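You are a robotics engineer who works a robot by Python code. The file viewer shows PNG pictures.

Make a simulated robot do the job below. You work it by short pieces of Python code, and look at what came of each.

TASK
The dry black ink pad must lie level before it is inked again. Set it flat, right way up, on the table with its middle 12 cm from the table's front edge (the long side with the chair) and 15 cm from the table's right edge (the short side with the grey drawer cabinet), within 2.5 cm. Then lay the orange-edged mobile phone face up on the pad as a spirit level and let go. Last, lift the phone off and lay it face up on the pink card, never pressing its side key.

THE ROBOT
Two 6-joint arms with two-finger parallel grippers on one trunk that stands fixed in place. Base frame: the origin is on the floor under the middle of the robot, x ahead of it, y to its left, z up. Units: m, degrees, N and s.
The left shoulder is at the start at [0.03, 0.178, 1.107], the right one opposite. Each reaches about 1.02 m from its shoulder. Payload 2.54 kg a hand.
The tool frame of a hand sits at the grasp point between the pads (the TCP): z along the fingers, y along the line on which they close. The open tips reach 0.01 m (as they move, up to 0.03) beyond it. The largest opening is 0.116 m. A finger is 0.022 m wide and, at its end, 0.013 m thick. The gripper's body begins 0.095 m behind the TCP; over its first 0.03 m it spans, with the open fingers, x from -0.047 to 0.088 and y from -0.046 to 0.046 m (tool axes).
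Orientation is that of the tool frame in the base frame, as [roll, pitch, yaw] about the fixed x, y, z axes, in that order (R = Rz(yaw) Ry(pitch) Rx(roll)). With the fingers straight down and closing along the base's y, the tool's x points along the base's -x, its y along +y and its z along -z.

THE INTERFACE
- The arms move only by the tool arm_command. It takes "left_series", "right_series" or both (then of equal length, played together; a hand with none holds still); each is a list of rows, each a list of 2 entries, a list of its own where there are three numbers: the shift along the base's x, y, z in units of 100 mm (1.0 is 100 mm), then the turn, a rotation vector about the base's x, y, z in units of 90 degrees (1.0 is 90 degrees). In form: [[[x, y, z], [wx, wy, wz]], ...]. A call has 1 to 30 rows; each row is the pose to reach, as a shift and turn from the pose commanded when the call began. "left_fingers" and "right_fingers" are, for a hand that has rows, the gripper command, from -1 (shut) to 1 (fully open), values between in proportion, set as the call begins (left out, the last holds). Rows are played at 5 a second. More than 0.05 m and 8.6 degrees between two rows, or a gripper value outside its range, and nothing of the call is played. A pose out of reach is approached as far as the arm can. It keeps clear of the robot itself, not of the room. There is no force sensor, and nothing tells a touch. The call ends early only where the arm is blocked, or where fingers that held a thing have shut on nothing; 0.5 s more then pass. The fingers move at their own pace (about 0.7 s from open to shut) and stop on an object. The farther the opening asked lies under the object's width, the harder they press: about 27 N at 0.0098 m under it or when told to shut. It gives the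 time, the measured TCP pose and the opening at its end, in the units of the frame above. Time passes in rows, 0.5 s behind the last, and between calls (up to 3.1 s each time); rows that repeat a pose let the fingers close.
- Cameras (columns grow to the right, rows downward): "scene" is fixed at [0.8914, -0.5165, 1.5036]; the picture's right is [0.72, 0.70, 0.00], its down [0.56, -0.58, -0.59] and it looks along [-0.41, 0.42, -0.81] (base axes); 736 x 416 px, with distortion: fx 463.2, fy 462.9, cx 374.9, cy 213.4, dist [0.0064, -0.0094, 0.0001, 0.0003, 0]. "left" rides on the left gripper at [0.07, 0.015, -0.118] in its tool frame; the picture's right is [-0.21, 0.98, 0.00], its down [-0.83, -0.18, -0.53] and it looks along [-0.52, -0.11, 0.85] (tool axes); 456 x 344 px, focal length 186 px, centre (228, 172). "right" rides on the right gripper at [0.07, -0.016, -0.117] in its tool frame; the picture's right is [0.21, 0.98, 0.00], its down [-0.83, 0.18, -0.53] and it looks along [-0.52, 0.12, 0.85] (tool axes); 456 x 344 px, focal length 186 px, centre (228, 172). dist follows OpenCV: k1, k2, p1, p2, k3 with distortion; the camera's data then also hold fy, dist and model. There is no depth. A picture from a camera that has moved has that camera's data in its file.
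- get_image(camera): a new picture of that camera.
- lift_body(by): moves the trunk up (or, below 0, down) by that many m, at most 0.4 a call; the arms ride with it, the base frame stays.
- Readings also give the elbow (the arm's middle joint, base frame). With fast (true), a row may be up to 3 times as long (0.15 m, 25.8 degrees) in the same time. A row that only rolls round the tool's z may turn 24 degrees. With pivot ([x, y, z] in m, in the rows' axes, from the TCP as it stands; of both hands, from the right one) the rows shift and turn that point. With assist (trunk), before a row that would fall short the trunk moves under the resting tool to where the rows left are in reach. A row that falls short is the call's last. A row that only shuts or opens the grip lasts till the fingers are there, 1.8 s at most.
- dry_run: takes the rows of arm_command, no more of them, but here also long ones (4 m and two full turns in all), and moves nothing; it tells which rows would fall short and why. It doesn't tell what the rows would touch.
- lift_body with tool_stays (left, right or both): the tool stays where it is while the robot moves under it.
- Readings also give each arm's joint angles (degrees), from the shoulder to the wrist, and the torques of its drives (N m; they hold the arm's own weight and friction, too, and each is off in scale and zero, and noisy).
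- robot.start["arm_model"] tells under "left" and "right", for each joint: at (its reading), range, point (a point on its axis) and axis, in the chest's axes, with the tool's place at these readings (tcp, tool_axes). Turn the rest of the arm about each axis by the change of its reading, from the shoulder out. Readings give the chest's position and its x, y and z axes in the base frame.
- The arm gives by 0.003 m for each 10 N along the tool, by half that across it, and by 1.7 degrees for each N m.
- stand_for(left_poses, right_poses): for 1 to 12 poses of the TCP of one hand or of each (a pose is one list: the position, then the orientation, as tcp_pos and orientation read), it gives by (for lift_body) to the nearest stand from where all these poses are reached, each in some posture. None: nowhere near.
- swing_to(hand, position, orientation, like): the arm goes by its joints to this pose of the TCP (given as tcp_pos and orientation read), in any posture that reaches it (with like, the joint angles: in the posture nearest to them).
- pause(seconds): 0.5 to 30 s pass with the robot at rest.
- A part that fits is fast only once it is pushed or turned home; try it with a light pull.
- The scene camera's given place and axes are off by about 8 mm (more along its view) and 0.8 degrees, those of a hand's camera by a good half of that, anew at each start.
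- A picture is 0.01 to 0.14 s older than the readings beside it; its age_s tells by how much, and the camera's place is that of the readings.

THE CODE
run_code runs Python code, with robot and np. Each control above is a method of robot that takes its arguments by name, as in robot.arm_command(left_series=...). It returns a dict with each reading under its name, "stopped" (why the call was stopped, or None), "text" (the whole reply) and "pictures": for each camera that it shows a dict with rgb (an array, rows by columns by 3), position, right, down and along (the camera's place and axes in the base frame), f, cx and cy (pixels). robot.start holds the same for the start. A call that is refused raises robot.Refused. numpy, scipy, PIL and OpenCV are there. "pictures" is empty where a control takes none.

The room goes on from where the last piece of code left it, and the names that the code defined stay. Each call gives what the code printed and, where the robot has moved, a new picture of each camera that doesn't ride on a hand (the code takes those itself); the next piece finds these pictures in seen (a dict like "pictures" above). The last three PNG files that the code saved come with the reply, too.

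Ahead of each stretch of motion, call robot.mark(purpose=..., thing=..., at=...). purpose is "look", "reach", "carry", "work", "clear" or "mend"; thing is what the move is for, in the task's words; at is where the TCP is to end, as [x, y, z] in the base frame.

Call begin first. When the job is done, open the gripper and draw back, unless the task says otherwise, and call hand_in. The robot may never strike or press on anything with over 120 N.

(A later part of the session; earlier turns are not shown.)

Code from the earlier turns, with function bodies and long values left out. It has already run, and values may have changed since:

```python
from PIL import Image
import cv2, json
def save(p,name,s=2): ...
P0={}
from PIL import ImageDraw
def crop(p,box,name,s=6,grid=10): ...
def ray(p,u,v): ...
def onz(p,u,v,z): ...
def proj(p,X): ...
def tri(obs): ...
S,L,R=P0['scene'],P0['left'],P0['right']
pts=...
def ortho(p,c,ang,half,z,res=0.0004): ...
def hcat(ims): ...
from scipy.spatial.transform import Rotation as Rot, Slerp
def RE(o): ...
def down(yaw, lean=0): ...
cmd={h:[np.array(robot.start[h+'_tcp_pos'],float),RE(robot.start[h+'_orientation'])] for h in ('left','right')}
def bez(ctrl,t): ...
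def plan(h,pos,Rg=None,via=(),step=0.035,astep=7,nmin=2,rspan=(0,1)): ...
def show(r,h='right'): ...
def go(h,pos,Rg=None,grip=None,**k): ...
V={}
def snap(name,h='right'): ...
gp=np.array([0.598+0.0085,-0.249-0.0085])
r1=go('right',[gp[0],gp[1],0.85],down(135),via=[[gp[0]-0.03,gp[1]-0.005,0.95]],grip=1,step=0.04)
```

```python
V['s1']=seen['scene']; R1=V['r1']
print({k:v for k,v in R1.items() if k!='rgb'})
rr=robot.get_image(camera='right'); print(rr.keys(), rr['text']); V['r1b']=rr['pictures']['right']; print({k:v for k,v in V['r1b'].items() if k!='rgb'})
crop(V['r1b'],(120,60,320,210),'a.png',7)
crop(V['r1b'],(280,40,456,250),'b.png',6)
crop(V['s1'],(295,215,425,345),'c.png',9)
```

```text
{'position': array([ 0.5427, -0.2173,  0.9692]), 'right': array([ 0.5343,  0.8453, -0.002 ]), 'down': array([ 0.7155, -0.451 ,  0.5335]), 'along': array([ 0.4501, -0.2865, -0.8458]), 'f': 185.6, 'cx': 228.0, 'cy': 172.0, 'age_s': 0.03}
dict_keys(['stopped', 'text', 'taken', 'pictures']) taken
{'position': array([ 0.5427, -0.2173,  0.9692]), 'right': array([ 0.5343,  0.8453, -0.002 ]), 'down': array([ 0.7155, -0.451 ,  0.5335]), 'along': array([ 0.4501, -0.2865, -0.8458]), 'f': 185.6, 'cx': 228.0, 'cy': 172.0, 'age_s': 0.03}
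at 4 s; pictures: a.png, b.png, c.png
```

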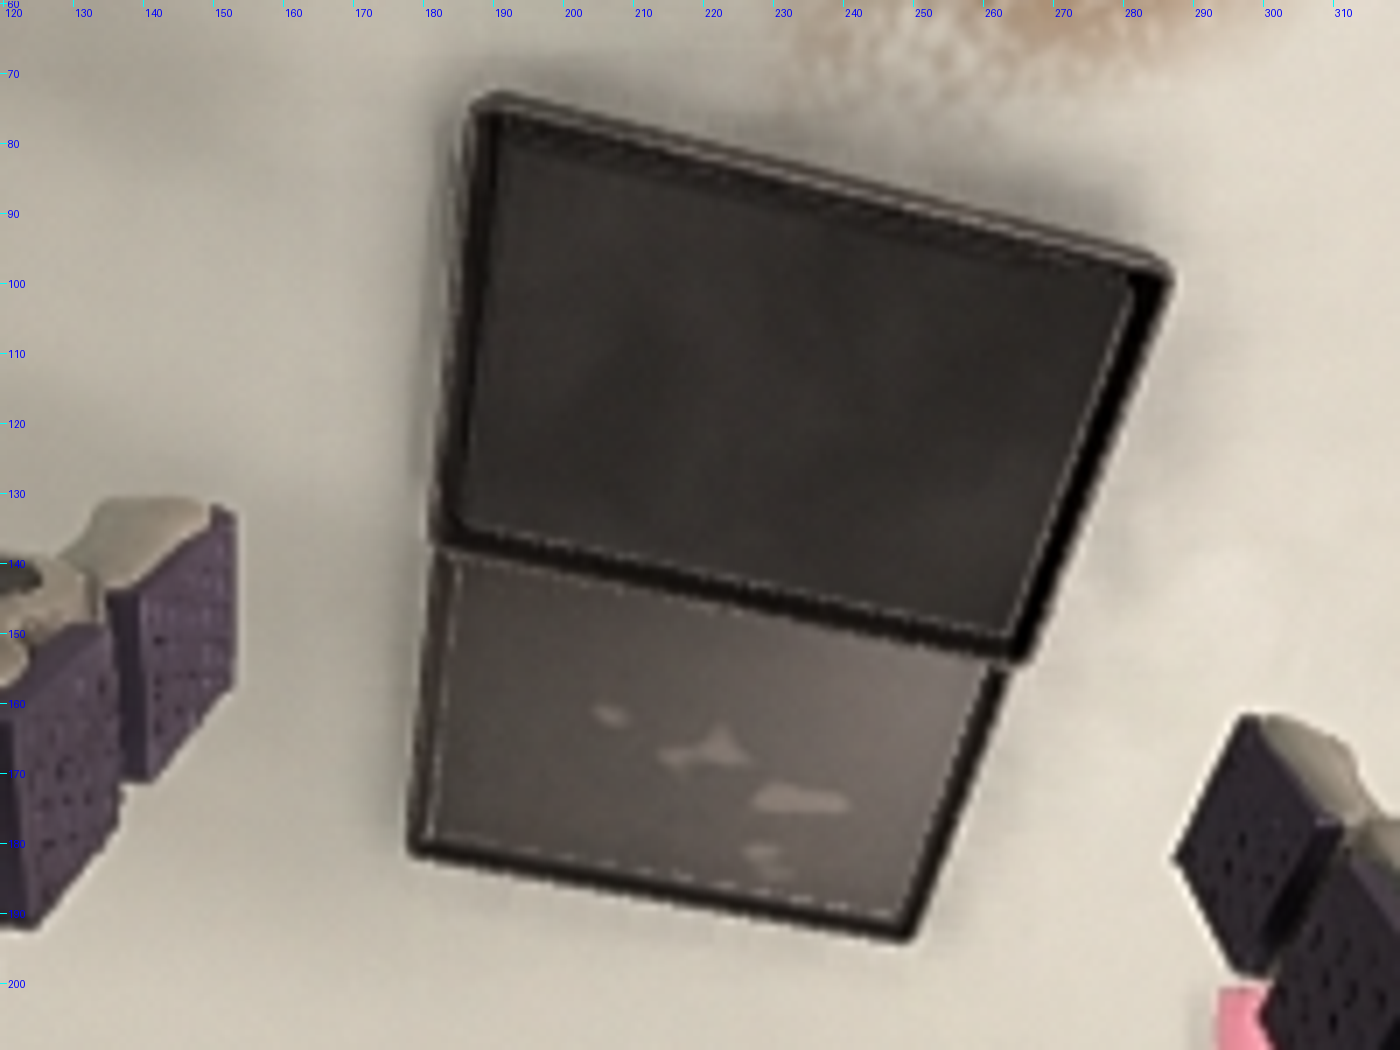

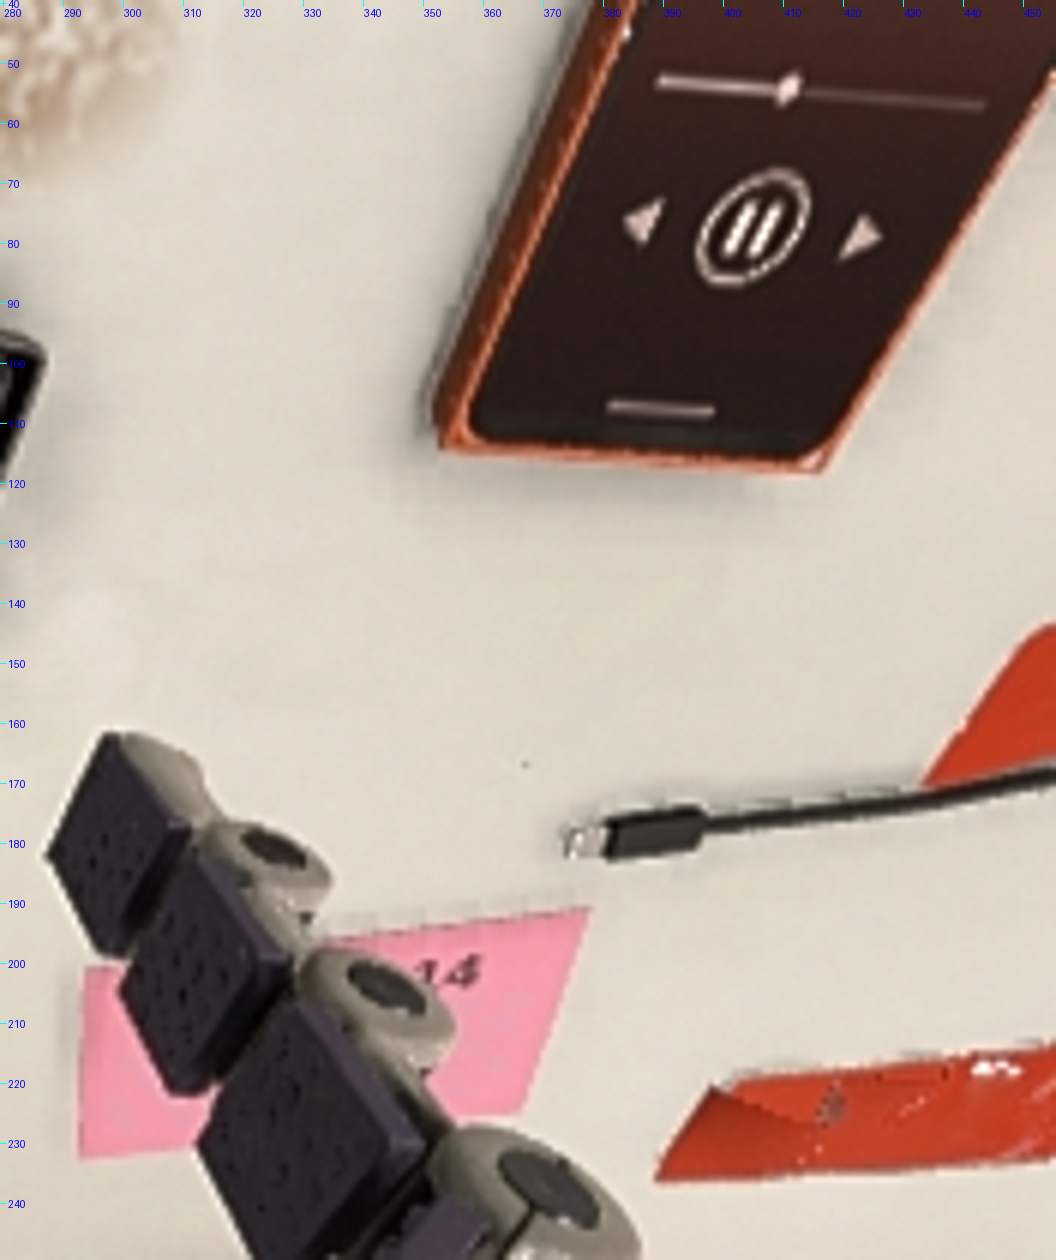

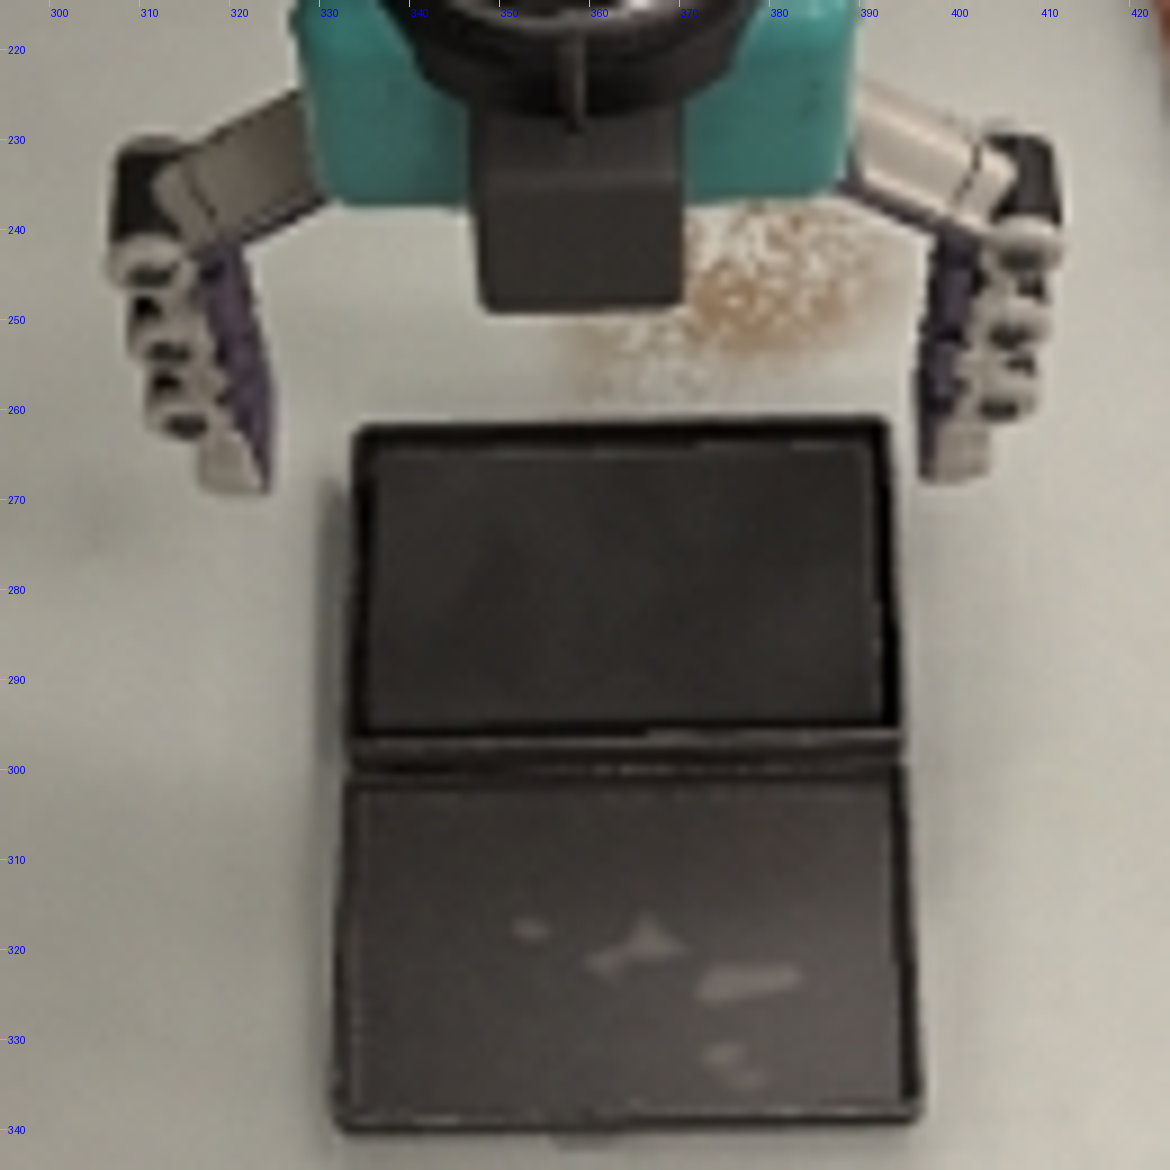

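```python
from scipy.optimize import least_squares
V.update(S=S,L=L,R0=R)
camof={'S':'scene','s1':'scene','L':'left','R0':'right','r1':'right'}
tcp={'R0':robot.start,'r1':r1,'s1':r1}
# name: (z group or None, {view:(u,v)})
OB={'corner':('tab',{'S':(266.5,198.4),'R0':(266,92)}),
'lidA':('lid',{'S':(331.3,339),'L':(58.7,159.8),'R0':(186.2,209.7),'r1':(177.3,181.8)}),
'lidB':('lid',{'S':(397,338),'L':(104.2,179),'R0':(210,233.3),'r1':(249.7,194.6)}),
'spot1':('lf',{'S':(353.5,317.7),'L':(78.5,154),'R0':(206,211.2),'r1':(206.8,161.7)}),
'spot2':('lf',{'S':(377.5,323.5),'L':(95,165.3),'R0':(211.5,221.8),'r1':(233.3,173.7)}),
'stain':('tab',{'S':(374.5,240.5),'L':(111.5,107),'R0':(265,196.5)}),
'dot1':('tab',{'S':(480,294.8),'r1':(367.1,166.8)}),
'dot2':('tab',{'S':(392,227.8),'r1':(319.7,2.3)}),
'play':('ph',{'S':(452.3,240.5),'L':(172.5,145.5),'R0':(287,232.5),'r1':(405,77.3)}),
'knob':('ph',{'S':(446.3,232.3),'L':(172,137.1),'R0':(291.8,227.8),'r1':(411,54.2)}),
'prev':('ph',{'S':(442.3,242),'L':(164.3,142.8),'R0':(283,228.8),'r1':(387,76.3)}),
'next':('ph',{'S':(462.5,239),'L':(180.5,148.8),'R0':(290.3,235.8),'r1':(422.7,79)}),
'bar':('ph',{'S':(456.8,254.3),'R0':(277.4,237.2),'r1':(389.7,107.5)}),
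'red':('ph',{'S':(440,208.3),'L':(180.3,114.5)}),
'cardTL':('tab',{'S':(441.5,339.7),'R0':(223.3,245.5),'r1':(293.5,200.6)}),
'cardTR':('tab',{'S':(506.7,311.7),'R0':(254.7,260),'L':(178,196),'r1':(378,190.5)}),
'cardBL':('tab',{'S':(463.7,382.7),'R0':(210,258),'r1':(292.5,232.7)}),
'cardBR':('tab',{'S':(531.7,351.3),'r1':(366.3,224.7)}),
'trayTL':('tr',{'S':(333.7,261.7),'L':(65,112),'r1':(186.6,73.6)}),
'trayTR':('tr',{'S':(393.2,260.7),'R0':(253.6,216),'r1':(287.7,98)}),
'trayBR':('tr',{'S':(394.8,296),'L':(108.7,160),'R0':(231.5,225.6),'r1':(266.7,154.8)}),
'trayBL':('tr',{'S':(332.8,297.3),'L':(60.5,137.5),'r1':(180.3,137.7)}),
}
# finger tip corners: (view, sx, sy, u, v, key)
FO=[('r1',1,-1,153.3,132.7,'o'),('r1',-1,-1,153.3,157.5,'o'),('r1',1,1,297,161.5,'o'),('r1',-1,1,287,182,'o'),
    ('s1',-1,-1,324.7,269.3,'o'),('s1',-1,1,396.6,268.2,'o')]
def corr(p,d):
    B=np.stack([p['right'],p['down'],p['along']],1); q=dict(p); q['position']=p['position']+B@d[:3]
    B=B@Rot.from_rotvec(d[3:]).as_matrix(); q['right'],q['down'],q['along']=B.T; return q
def BA(verbose=True):
    cams=['scene','left','right']; hv=[v for v in camof if camof[v]!='scene']
    zs=sorted({g for g,_ in OB.values()}); fk=sorted({f[5] for f in FO}); names=list(OB)
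    x0=[0]*(18+6*len(hv))+[0.75]*len(zs)+[0.01]*len(fk)+[0.01]
    for n in names:
        v,(a,b)=list(OB[n][1].items())[0]; x0+=list(onz(V[v],a,b,0.75)[:2])
    def un(x):
        C={c:x[6*i:6*i+6] for i,c in enumerate(cams)}; k=18
        N={v:x[k+6*i:k+6*i+6] for i,v in enumerate(hv)}; k+=6*len(hv)
        Z=dict(zip(zs,x[k:])); k+=len(zs); F=dict(zip(fk,x[k:])); k+=len(fk); w=x[k]; k+=1
        X={n:np.r_[x[k+2*i:k+2*i+2],Z[OB[n][0]]] for i,n in enumerate(names)}
        return C,N,Z,F,w,X
    def res(x,dbg=False):
        C,N,Z,F,w,X=un(x); r=[]
        W0={v:corr(V[v],C[camof[v]]) for v in camof}; W={v:(corr(W0[v],N[v]) if v in N else W0[v]) for v in camof}
        for n in names:
            for v,uv in OB[n][1].items():
                e=proj(W[v],X[n])[0]-uv; r+=list(e/0.4)
                if dbg and np.abs(e).max()>0.8: print(n,v,e)
        for v,sx,sy,a,b,key in FO:
            t=tcp[v]; Q=np.array(t['right_tcp_pos'])+RE(t['right_orientation']).apply([sx*w,sy*t['right_opening']/2,F[key]])
            e=proj(W0[v],Q)[0]-[a,b]; r+=list(e/0.7)
            if dbg: print('fing',v,sx,sy,e)
        r+=list(C['scene']/[.006,.006,.01,.01,.01,.01])
        for c in cams[1:]: r+=list(C[c]/[.003,.003,.004,.006,.006,.006])
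        for v in hv: r+=list(N[v]/[.0005,.0005,.0005,.002,.002,.002])
        return np.array(r)
    s=least_squares(res,np.array(x0,float),x_scale=0.001,loss='soft_l1',f_scale=2)
    res(s.x,verbose); out=un(s.x); sd=un(np.sqrt(np.diag(np.linalg.inv(s.jac.T@s.jac))))
    print('cost',s.cost,out[0],'\nZ',out[2],'\nsd',sd[2],'\ntips',out[3],out[4]); return out
C,N,Z,F,w,X=BA()
for n in X: print(n,X[n])
Q=np.array([X[k] for k in ['trayTL','trayTR','trayBR','trayBL']]); E=np.roll(Q,-1,0)-Q
print(Q.mean(0),np.linalg.norm(E,axis=1),np.degrees(np.arctan2(E[:,1],E[:,0])))
```

```text
fing r1 1 -1 [0.0295 0.048 ]
fing r1 -1 -1 [-0.1228 -0.0607]
fing r1 1 1 [-0.0188 -0.0938]
fing r1 -1 1 [0.0729 0.0391]
fing s1 -1 -1 [0.0094 0.2256]
fing s1 -1 1 [ 0.1767 -0.176 ]
cost 21.547214570799685 {'scene': array([-0.002 ,  0.0001,  0.0123, -0.001 ,  0.0024,  0.0082]), 'left': array([-0.0001, -0.002 , -0.001 ,  0.0021,  0.0028,  0.0019]), 'right': array([ 0.001 ,  0.0015, -0.0011, -0.0025,  0.0037,  0.0008])} 
Z {'lf': np.float64(0.7476886561945265), 'lid': np.float64(0.7525759772640126), 'ph': np.float64(0.7540937256447339), 'tab': np.float64(0.7462878680467719), 'tr': np.float64(0.7605417393666423)} 
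sd {'lf': np.float64(0.003124112346460126), 'lid': np.float64(0.003128203152103292), 'ph': np.float64(0.003166069734164349), 'tab': np.float64(0.003155058948665005), 'tr': np.float64(0.003072481262151726)} 
tips {'o': np.float64(0.015201216760536795)} 0.010751861293652222
corner [ 0.3197 -0.2474  0.7463]
lidA [ 0.6357 -0.3603  0.7526]
lidB [ 0.7127 -0.2838  0.7526]
spot1 [ 0.6339 -0.3075  0.7477]
spot2 [ 0.6706 -0.2867  0.7477]
stain [ 0.5508 -0.1693  0.7463]
dot1 [ 0.7632 -0.1219  0.7463]
dot2 [ 0.5549 -0.1246  0.7463]
play [ 0.6603 -0.0705  0.7541]
knob [ 0.6404 -0.0636  0.7541]
prev [ 0.6491 -0.0864  0.7541]
next [ 0.6721 -0.0549  0.7541]
bar [ 0.6852 -0.0885  0.7541]
red [ 0.5954 -0.0273  0.7541]
cardTL [ 0.7663 -0.2331  0.7463]
cardTR [ 0.8161 -0.1162  0.7463]
cardBL [ 0.8363 -0.2631  0.7463]
cardBR [ 0.8856 -0.1461  0.7463]
trayTL [ 0.5358 -0.2601  0.7605]
trayTR [ 0.6117 -0.1834  0.7605]
trayBR [ 0.6609 -0.2327  0.7605]
trayBL [ 0.5851 -0.3095  0.7605]
[ 0.5984 -0.2465  0.7605] [0.1079 0.0696 0.108  0.0698] [  45.2878  -45.0357 -134.6449  134.9001]
at 4 s; pictures: none, as the robot has not moved
```

```python
def W(v): return corr(V[v],C[camof.get(v,'right')])
trayc=Q.mean(0); e1=np.array([np.cos(np.radians(45.2)),np.sin(np.radians(45.2)),0]); e2=np.array([e1[1],-e1[0],0])
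gp=trayc+0.012*e2
robot.mark(purpose='reach',thing='black ink pad',at=[gp[0],gp[1],0.769])
r2=go('right',[gp[0]+0.0007,gp[1],0.784],down(135),via=[[gp[0]+0.0007,gp[1],0.82]],step=0.022)
p=snap('r2'); tcp['r2']=r2
def overlay(v,polys,name,s=3,box=None):
    p=W(v); im=Image.fromarray(p['rgb']); box=box or (0,0,im.width,im.height); im=im.crop(box); im=im.resize((im.width*s,im.height*s),Image.BICUBIC); d=ImageDraw.Draw(im)
    for P in polys:
        uv=(proj(p,np.array(P))-box[:2]+0.5)*s; d.line([tuple(a) for a in uv]+[tuple(uv[0])],fill=(0,255,0))
    im.save(name)
overlay('r2',[Q],'a.png'); crop(p,(120,60,340,230),'b.png',6)
print('lateral',(np.array(r2['right_tcp_pos'])-trayc)@e1)
```

```text
4 rows
t 5.0 stopped None pos [0.606, -0.2566, 0.7849] ori [-179.8, 0.0, 135.3] open 0.1163 
 q [7.6, 56.2, 0.0, 145.7, -0.1, 89.9, 37.2] tau [-0.57, -24.46, -0.51, -8.79, 0.0, -0.09, 0.32] chest [0.0037, -0.0006, 1.1049] cmd [ 0.6076 -0.2549  0.784 ]
lateral -0.0018293392552157079
at 5 s; pictures: scene, a.png, b.png
```

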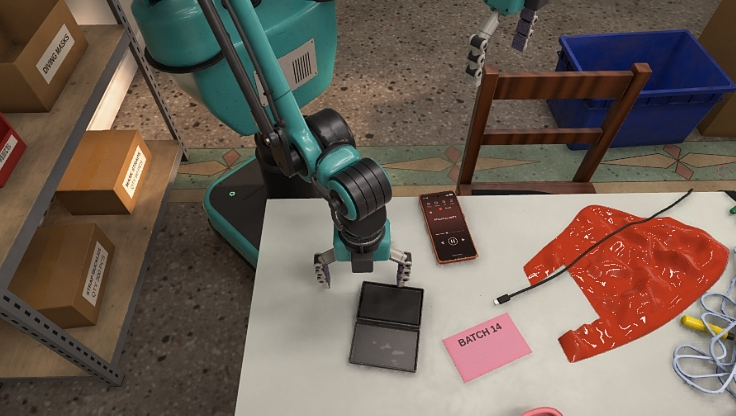

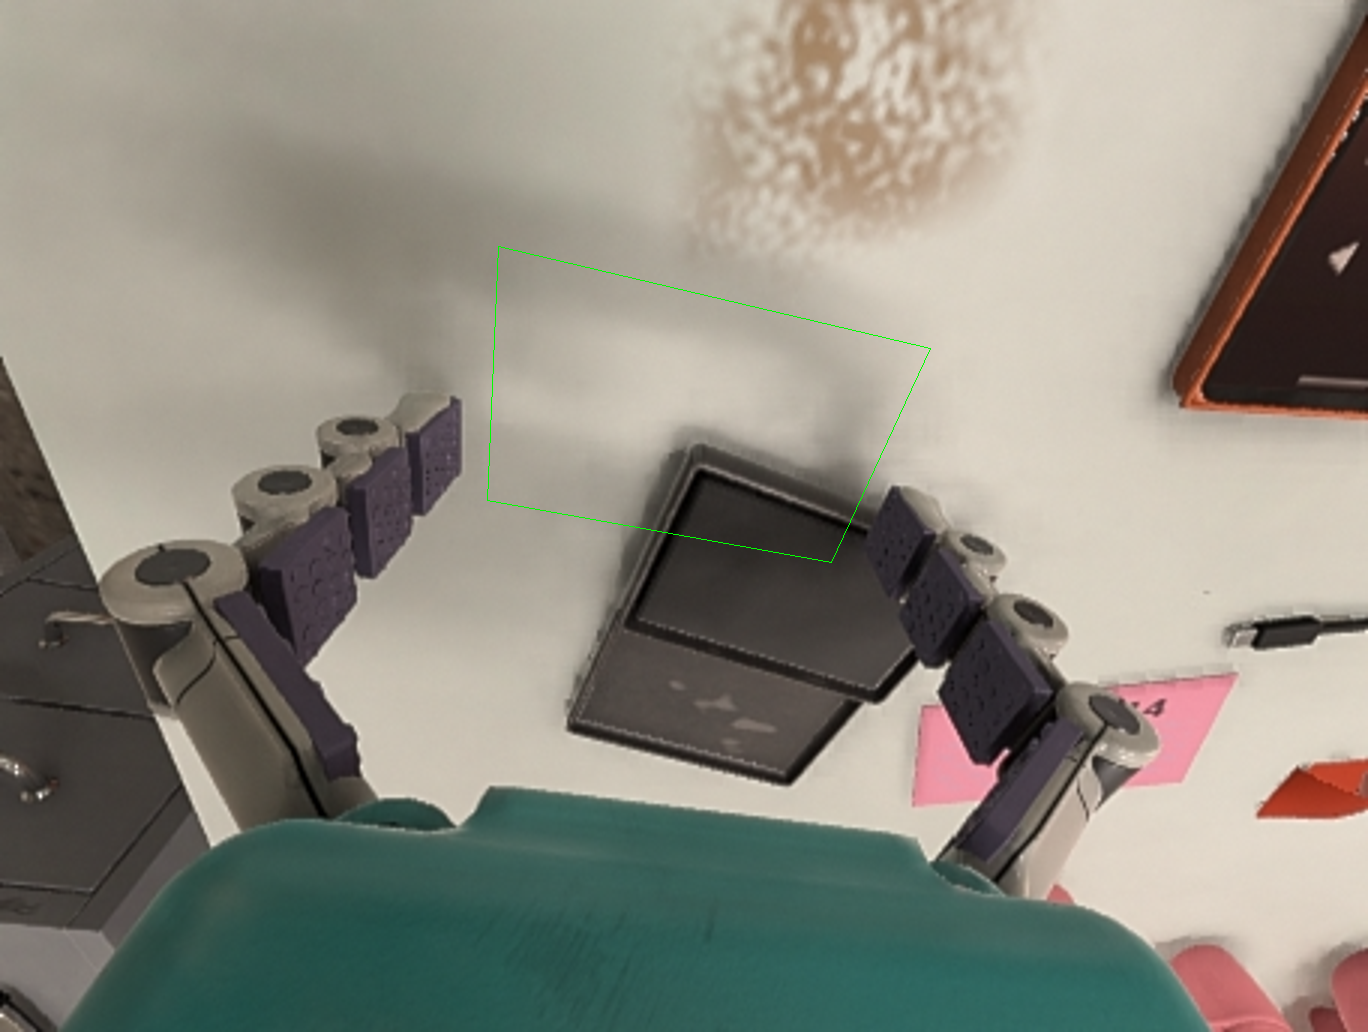

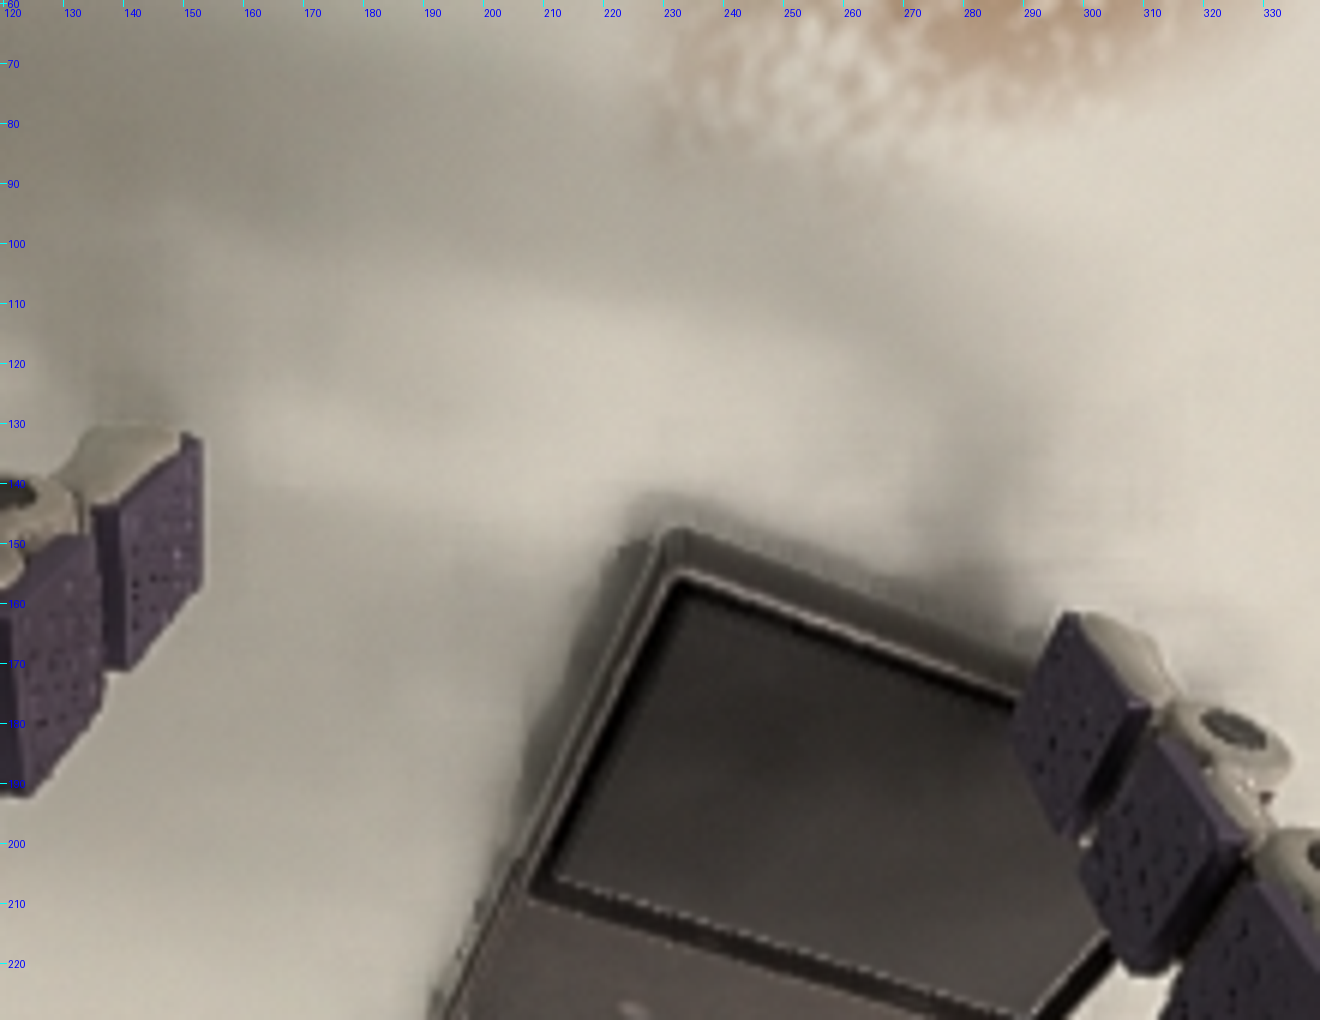

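```python
V['s2']=seen['scene']; camof['s2']='scene'; camof['r2']='right'; tcp['s2']=r2
pb=robot.get_image(camera='right')['pictures']['right']; print(np.abs(pb['rgb'].astype(int)-V['r2']['rgb']).mean(), pb['position'],V['r2']['position'])
snap('l2','left'); camof['l2']='left'
crop(V['s2'],(305,245,455,385),'a.png',8)
crop(pb,(175,120,420,280),'b.png',6)
save(V['l2'],'c.png',3)
```

```text
9.681841170270637 [ 0.544  -0.2155  0.9011] [ 0.5441 -0.2156  0.9011]
at 5 s; pictures: a.png, b.png, c.png
```

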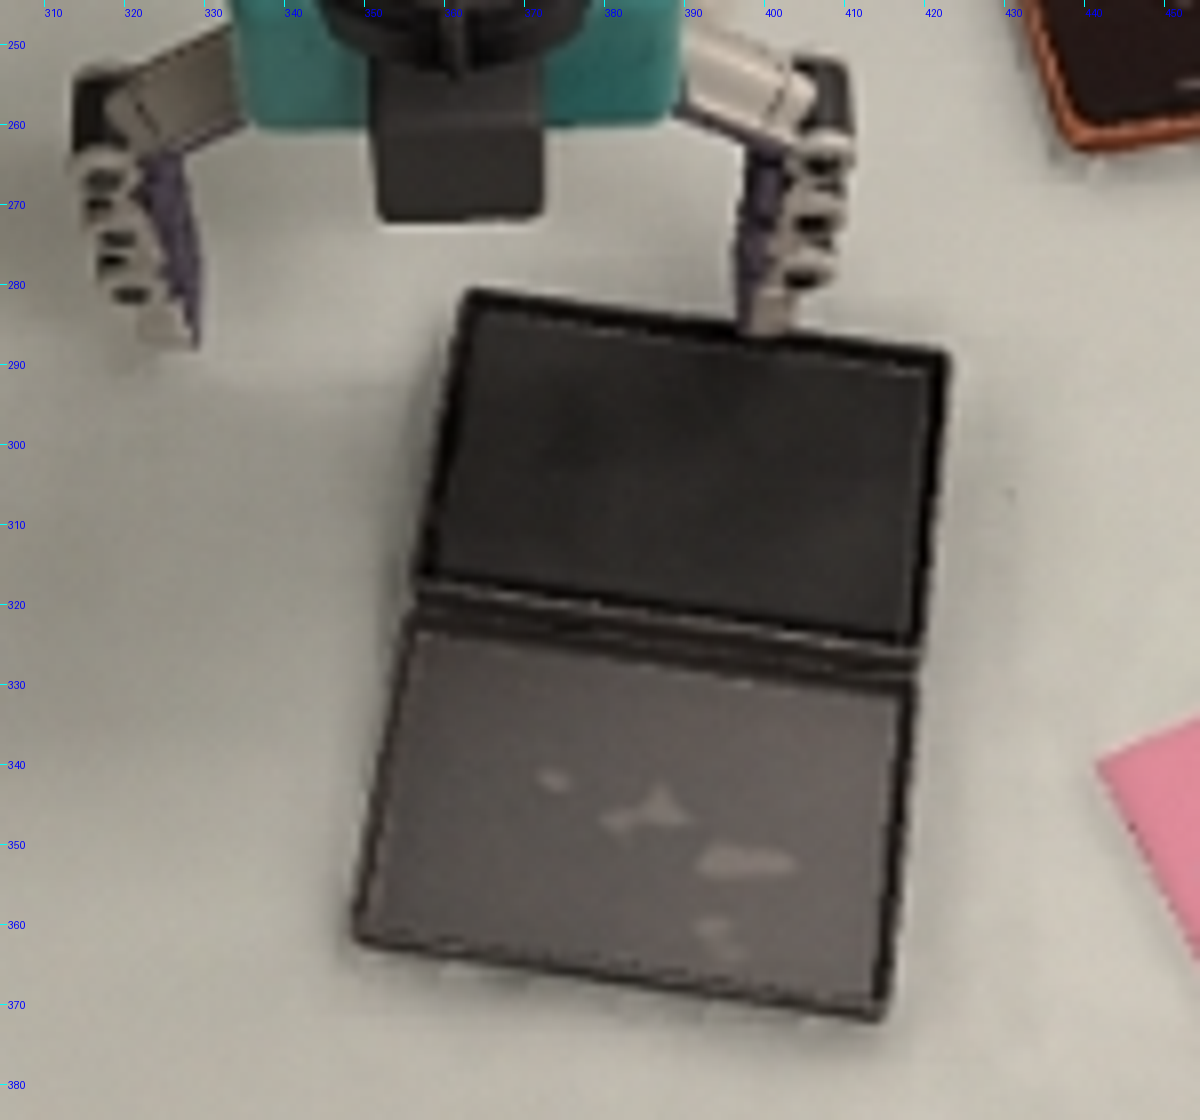

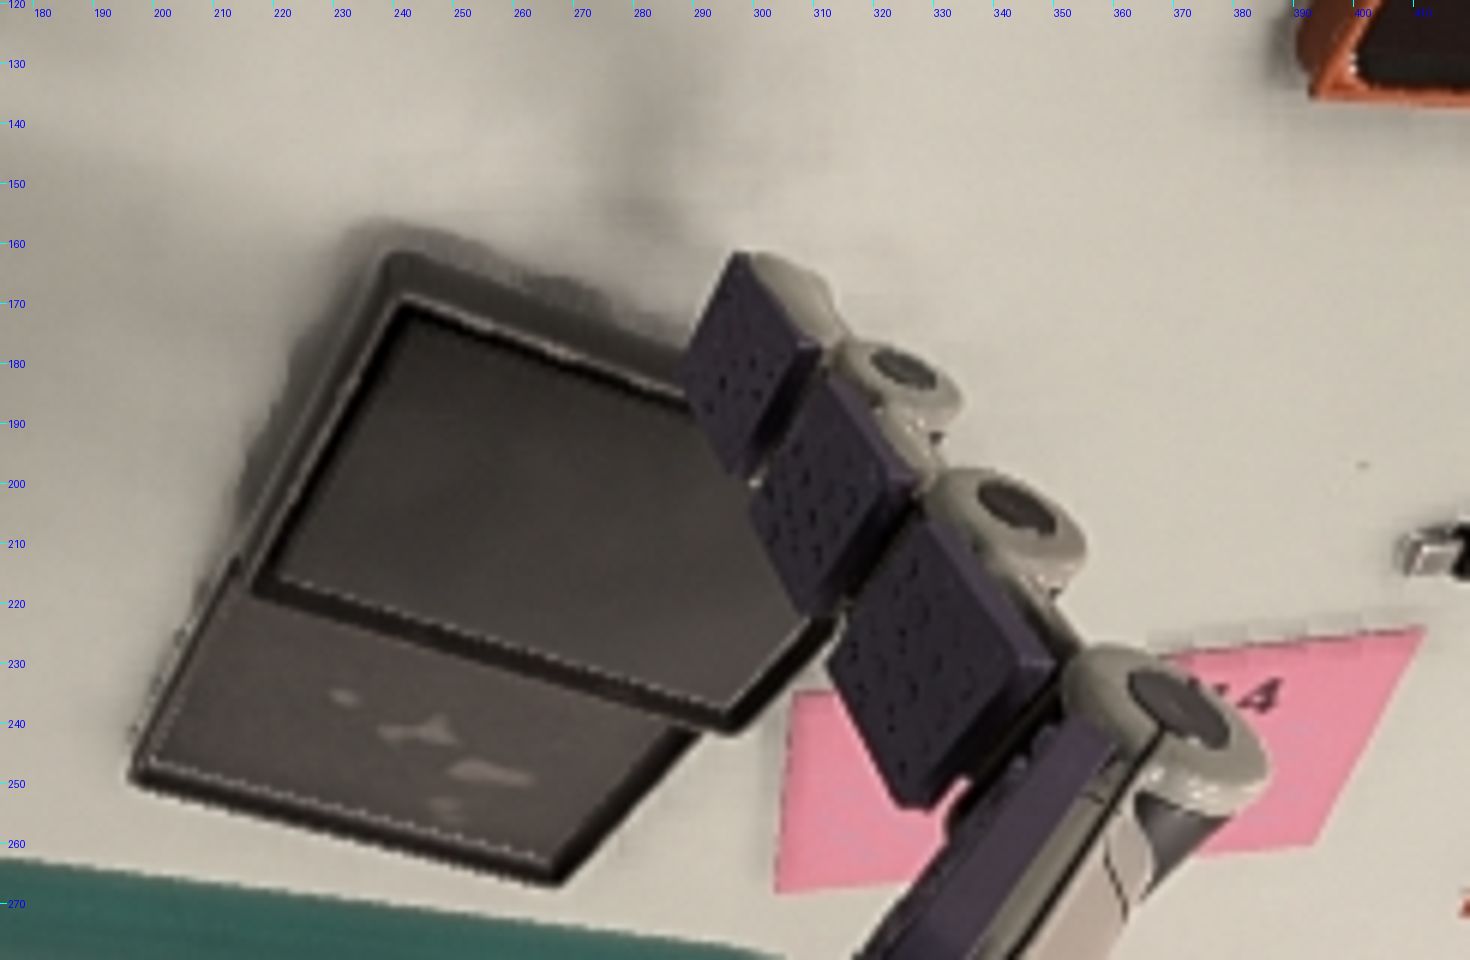

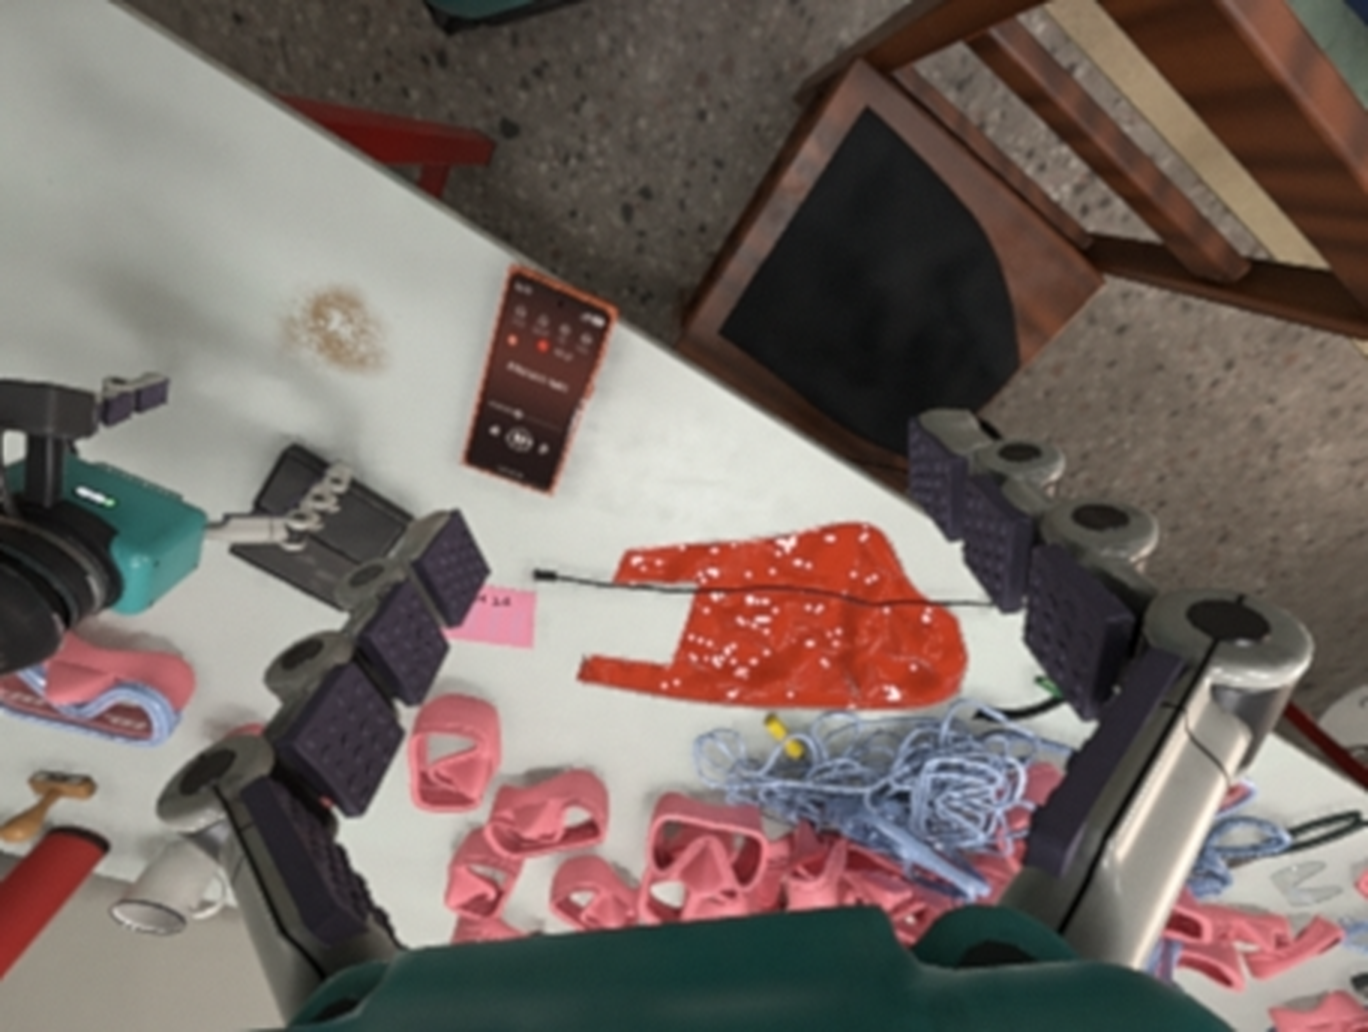

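```python
V['r2']=pb
OB.update({'2TL':('tr',{'s2':(362.5,280.3),'r2':(240.5,167.5)}),
'2BL':('tr',{'s2':(356.2,317.5),'r2':(216,219)}),
'2BR':('tr',{'s2':(419.6,326.3),'r2':(296.7,242.5)}),
'2lA':('lid',{'s2':(348.3,361.8),'r2':(196.3,250.3)}),
'2lB':('lid',{'s2':(415.3,371.3),'r2':(268,267.7)}),
'2s1':('lf',{'s2':(373.7,342),'r2':(231.8,235.3)}),
'2s2':('lf',{'s2':(397.5,352),'r2':(256.3,248.1)}),
})
OB['dot1'][1]['r2']=(401.6,196.9); OB['cardTL'][1]['r2']=(306.7,234.5); OB['cardTR'][1]['r2']=(412.3,223.8); OB['cardBL'][1]['r2']=(303.7,268.3); OB['cardBR'][1]['r2']=(393.5,260)
FO+=[('s2',-1,-1,329.5,288.3,'o'),('s2',-1,1,396.6,286.8,'o')]
C,N,Z,F,w,X=BA()
Q=np.array([X['2TL'],onz(W('s2'),423.5,288.4,Z['tr']),X['2BR'],X['2BL']]); E=np.roll(Q,-1,0)-Q
print(Q.mean(0),np.linalg.norm(E,axis=1),np.degrees(np.arctan2(E[:,1],E[:,0])))
d=X['2lB']-X['2lA']; print(np.degrees(np.arctan2(d[1],d[0])),np.linalg.norm(d))
overlay('r2',[Q],'a.png',6,(175,120,420,280))
```

```text
stain R0 [ 0.4529 -1.2896]
dot1 r2 [0.2538 3.8615]
cardTL S [-0.8527  0.1692]
cardTL r2 [4.6091 4.2233]
cardTR r2 [-0.0858  0.8781]
cardBL R0 [-0.0008 -0.852 ]
cardBL r2 [5.1355 1.7606]
cardBR S [0.0127 0.8465]
trayBR S [-0.3954 -1.3141]
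trayBR R0 [-0.0642  1.077 ]
2TL s2 [2.9876 0.9999]
2BL s2 [2.8423 0.0076]
2BR r2 [-0.1995 -2.1413]
2lA s2 [ 1.5369 -0.1544]
2lA r2 [-0.8656  0.1118]
2lB r2 [-0.2892 -2.1317]
2s1 s2 [1.2581 0.2025]
2s2 r2 [-0.3681 -1.2516]
fing r1 1 -1 [0.6008 0.2177]
fing r1 -1 -1 [0.3775 0.2459]
fing r1 1 1 [ 0.1238 -0.2527]
fing r1 -1 1 [0.2222 0.0002]
fing s1 -1 -1 [-0.4725  0.033 ]
fing s1 -1 1 [-0.2145 -0.6637]
fing s2 -1 -1 [-0.7968  0.2208]
fing s2 -1 1 [-0.5896 -0.0426]
cost 349.9181887460556 {'scene': array([ 0.0023,  0.0001,  0.0141, -0.0027, -0.0018,  0.0127]), 'left': array([ 0.0014, -0.0015, -0.0005,  0.0038,  0.0002,  0.0005]), 'right': array([ 0.0002,  0.0017, -0.0009,  0.0011,  0.0069,  0.0033])} 
Z {'lf': np.float64(0.7484043866787605), 'lid': np.float64(0.7523241985984067), 'ph': np.float64(0.7520304897829121), 'tab': np.float64(0.7429881063839312), 'tr': np.float64(0.7617162144279157)} 
sd {'lf': np.float64(0.0031536856230814257), 'lid': np.float64(0.003158610850735202), 'ph': np.float64(0.0031910319287972617), 'tab': np.float64(0.0032156179893102306), 'tr': np.float64(0.0030927891786011945)} 
tips {'o': np.float64(0.01588987414538934)} 0.010816773969559762
[ 0.6679 -0.2478  0.7617] [0.1022 0.0713 0.1025 0.0684] [  35.7667  -54.3809 -145.8517  125.3949]
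34.9952747217804 0.10581840443687458
at 5 s; pictures: a.png
```

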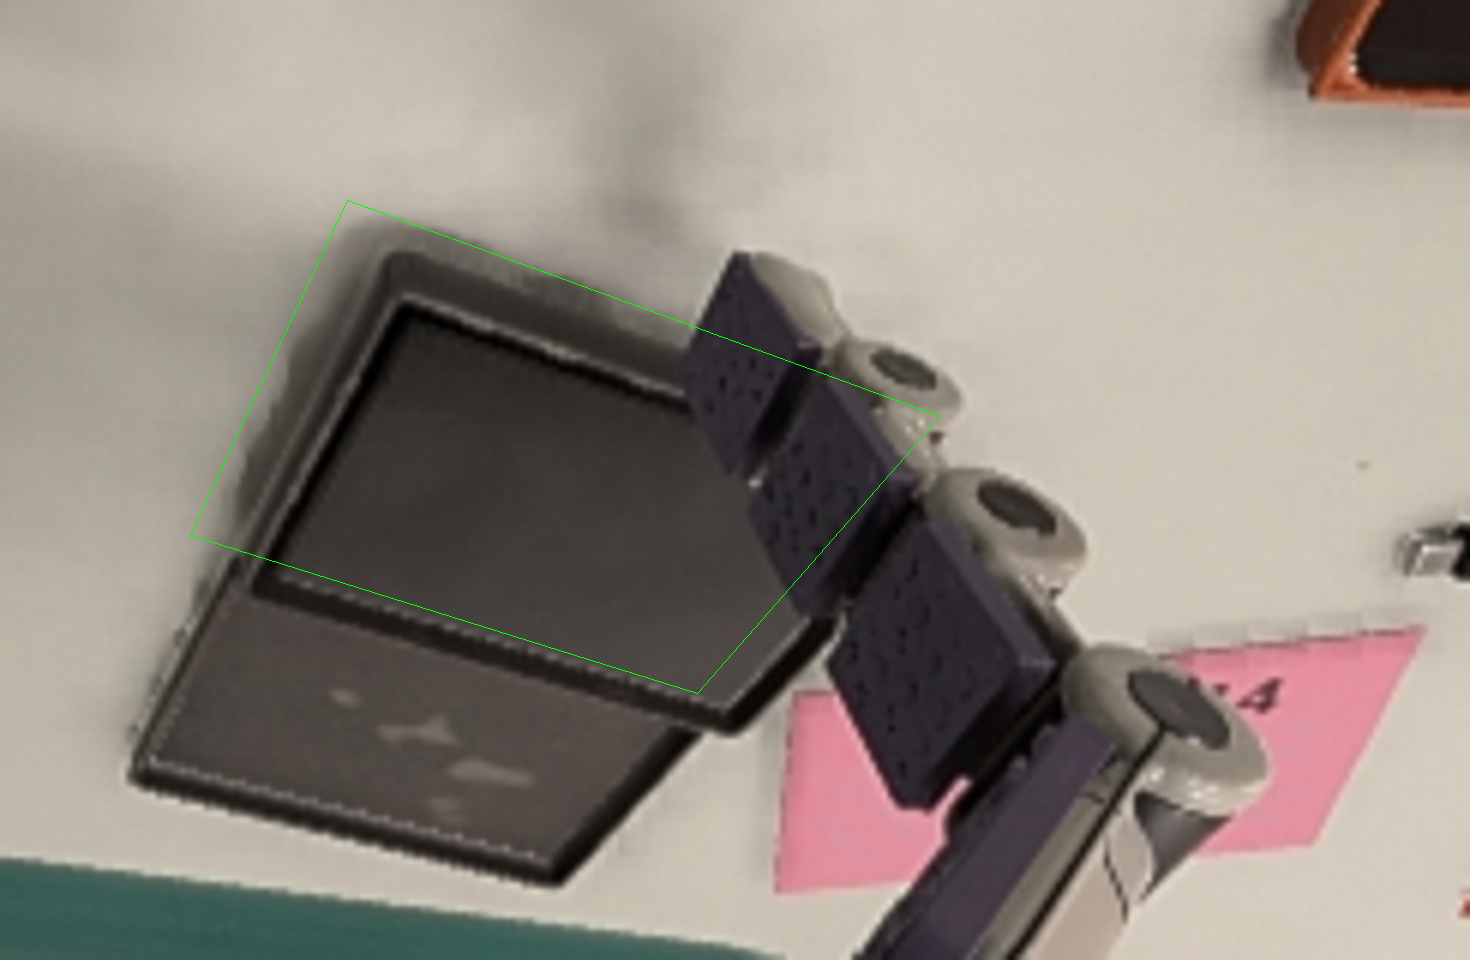

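```python
for k in [k for k in OB if k.startswith('2')]: del OB[k]
C,N,Z,F,w,X=BA()
snap('s2b','scene'); camof['s2b']='scene'; snap('r2b')
print(np.abs(V['r2b']['rgb'].astype(int)-V['r2']['rgb']).mean(),np.abs(V['s2b']['rgb'].astype(int)-V['s2']['rgb']).mean())
crop(V['s2b'],(305,245,455,385),'a.png',8)
crop(V['r2b'],(175,120,420,280),'b.png',6)
for a in [(240.5,167.5),(216,219),(296.7,242.5)]: print(onz(W('r2'),*a,Z['tr']))
```

```text
stain R0 [ 0.6189 -0.9477]
fing r1 1 -1 [0.0203 0.064 ]
fing r1 -1 -1 [-0.1434 -0.0496]
fing r1 1 1 [-0.096  -0.0974]
fing r1 -1 1 [0.0328 0.0537]
fing s1 -1 -1 [0.3125 0.0375]
fing s1 -1 1 [ 0.4757 -0.4007]
fing s2 -1 -1 [-0.3106  0.2355]
fing s2 -1 1 [-0.1831  0.2   ]
cost 28.48094819755686 {'scene': array([-0.0028, -0.0003,  0.0124, -0.002 ,  0.0029,  0.0086]), 'left': array([ 0.0004, -0.0024, -0.001 ,  0.0027,  0.0024,  0.002 ]), 'right': array([ 0.0011,  0.0019, -0.0011, -0.    ,  0.0034,  0.001 ])} 
Z {'lf': np.float64(0.746573488029608), 'lid': np.float64(0.7514554309625052), 'ph': np.float64(0.7528172785572027), 'tab': np.float64(0.7446471568923334), 'tr': np.float64(0.7594585343630342)} 
sd {'lf': np.float64(0.0030801464058064997), 'lid': np.float64(0.0030852741042897906), 'ph': np.float64(0.003117383573115783), 'tab': np.float64(0.003092930220822441), 'tr': np.float64(0.003029765368710596)} 
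tips {'o': np.float64(0.015217970883979599)} 0.010744998800307473
9.016052121583026 2.3122855264074693
[ 0.624  -0.2512  0.7595]
[ 0.6661 -0.3065  0.7595]
[ 0.7508 -0.2469  0.7595]
at 5 s; pictures: a.png, b.png
```

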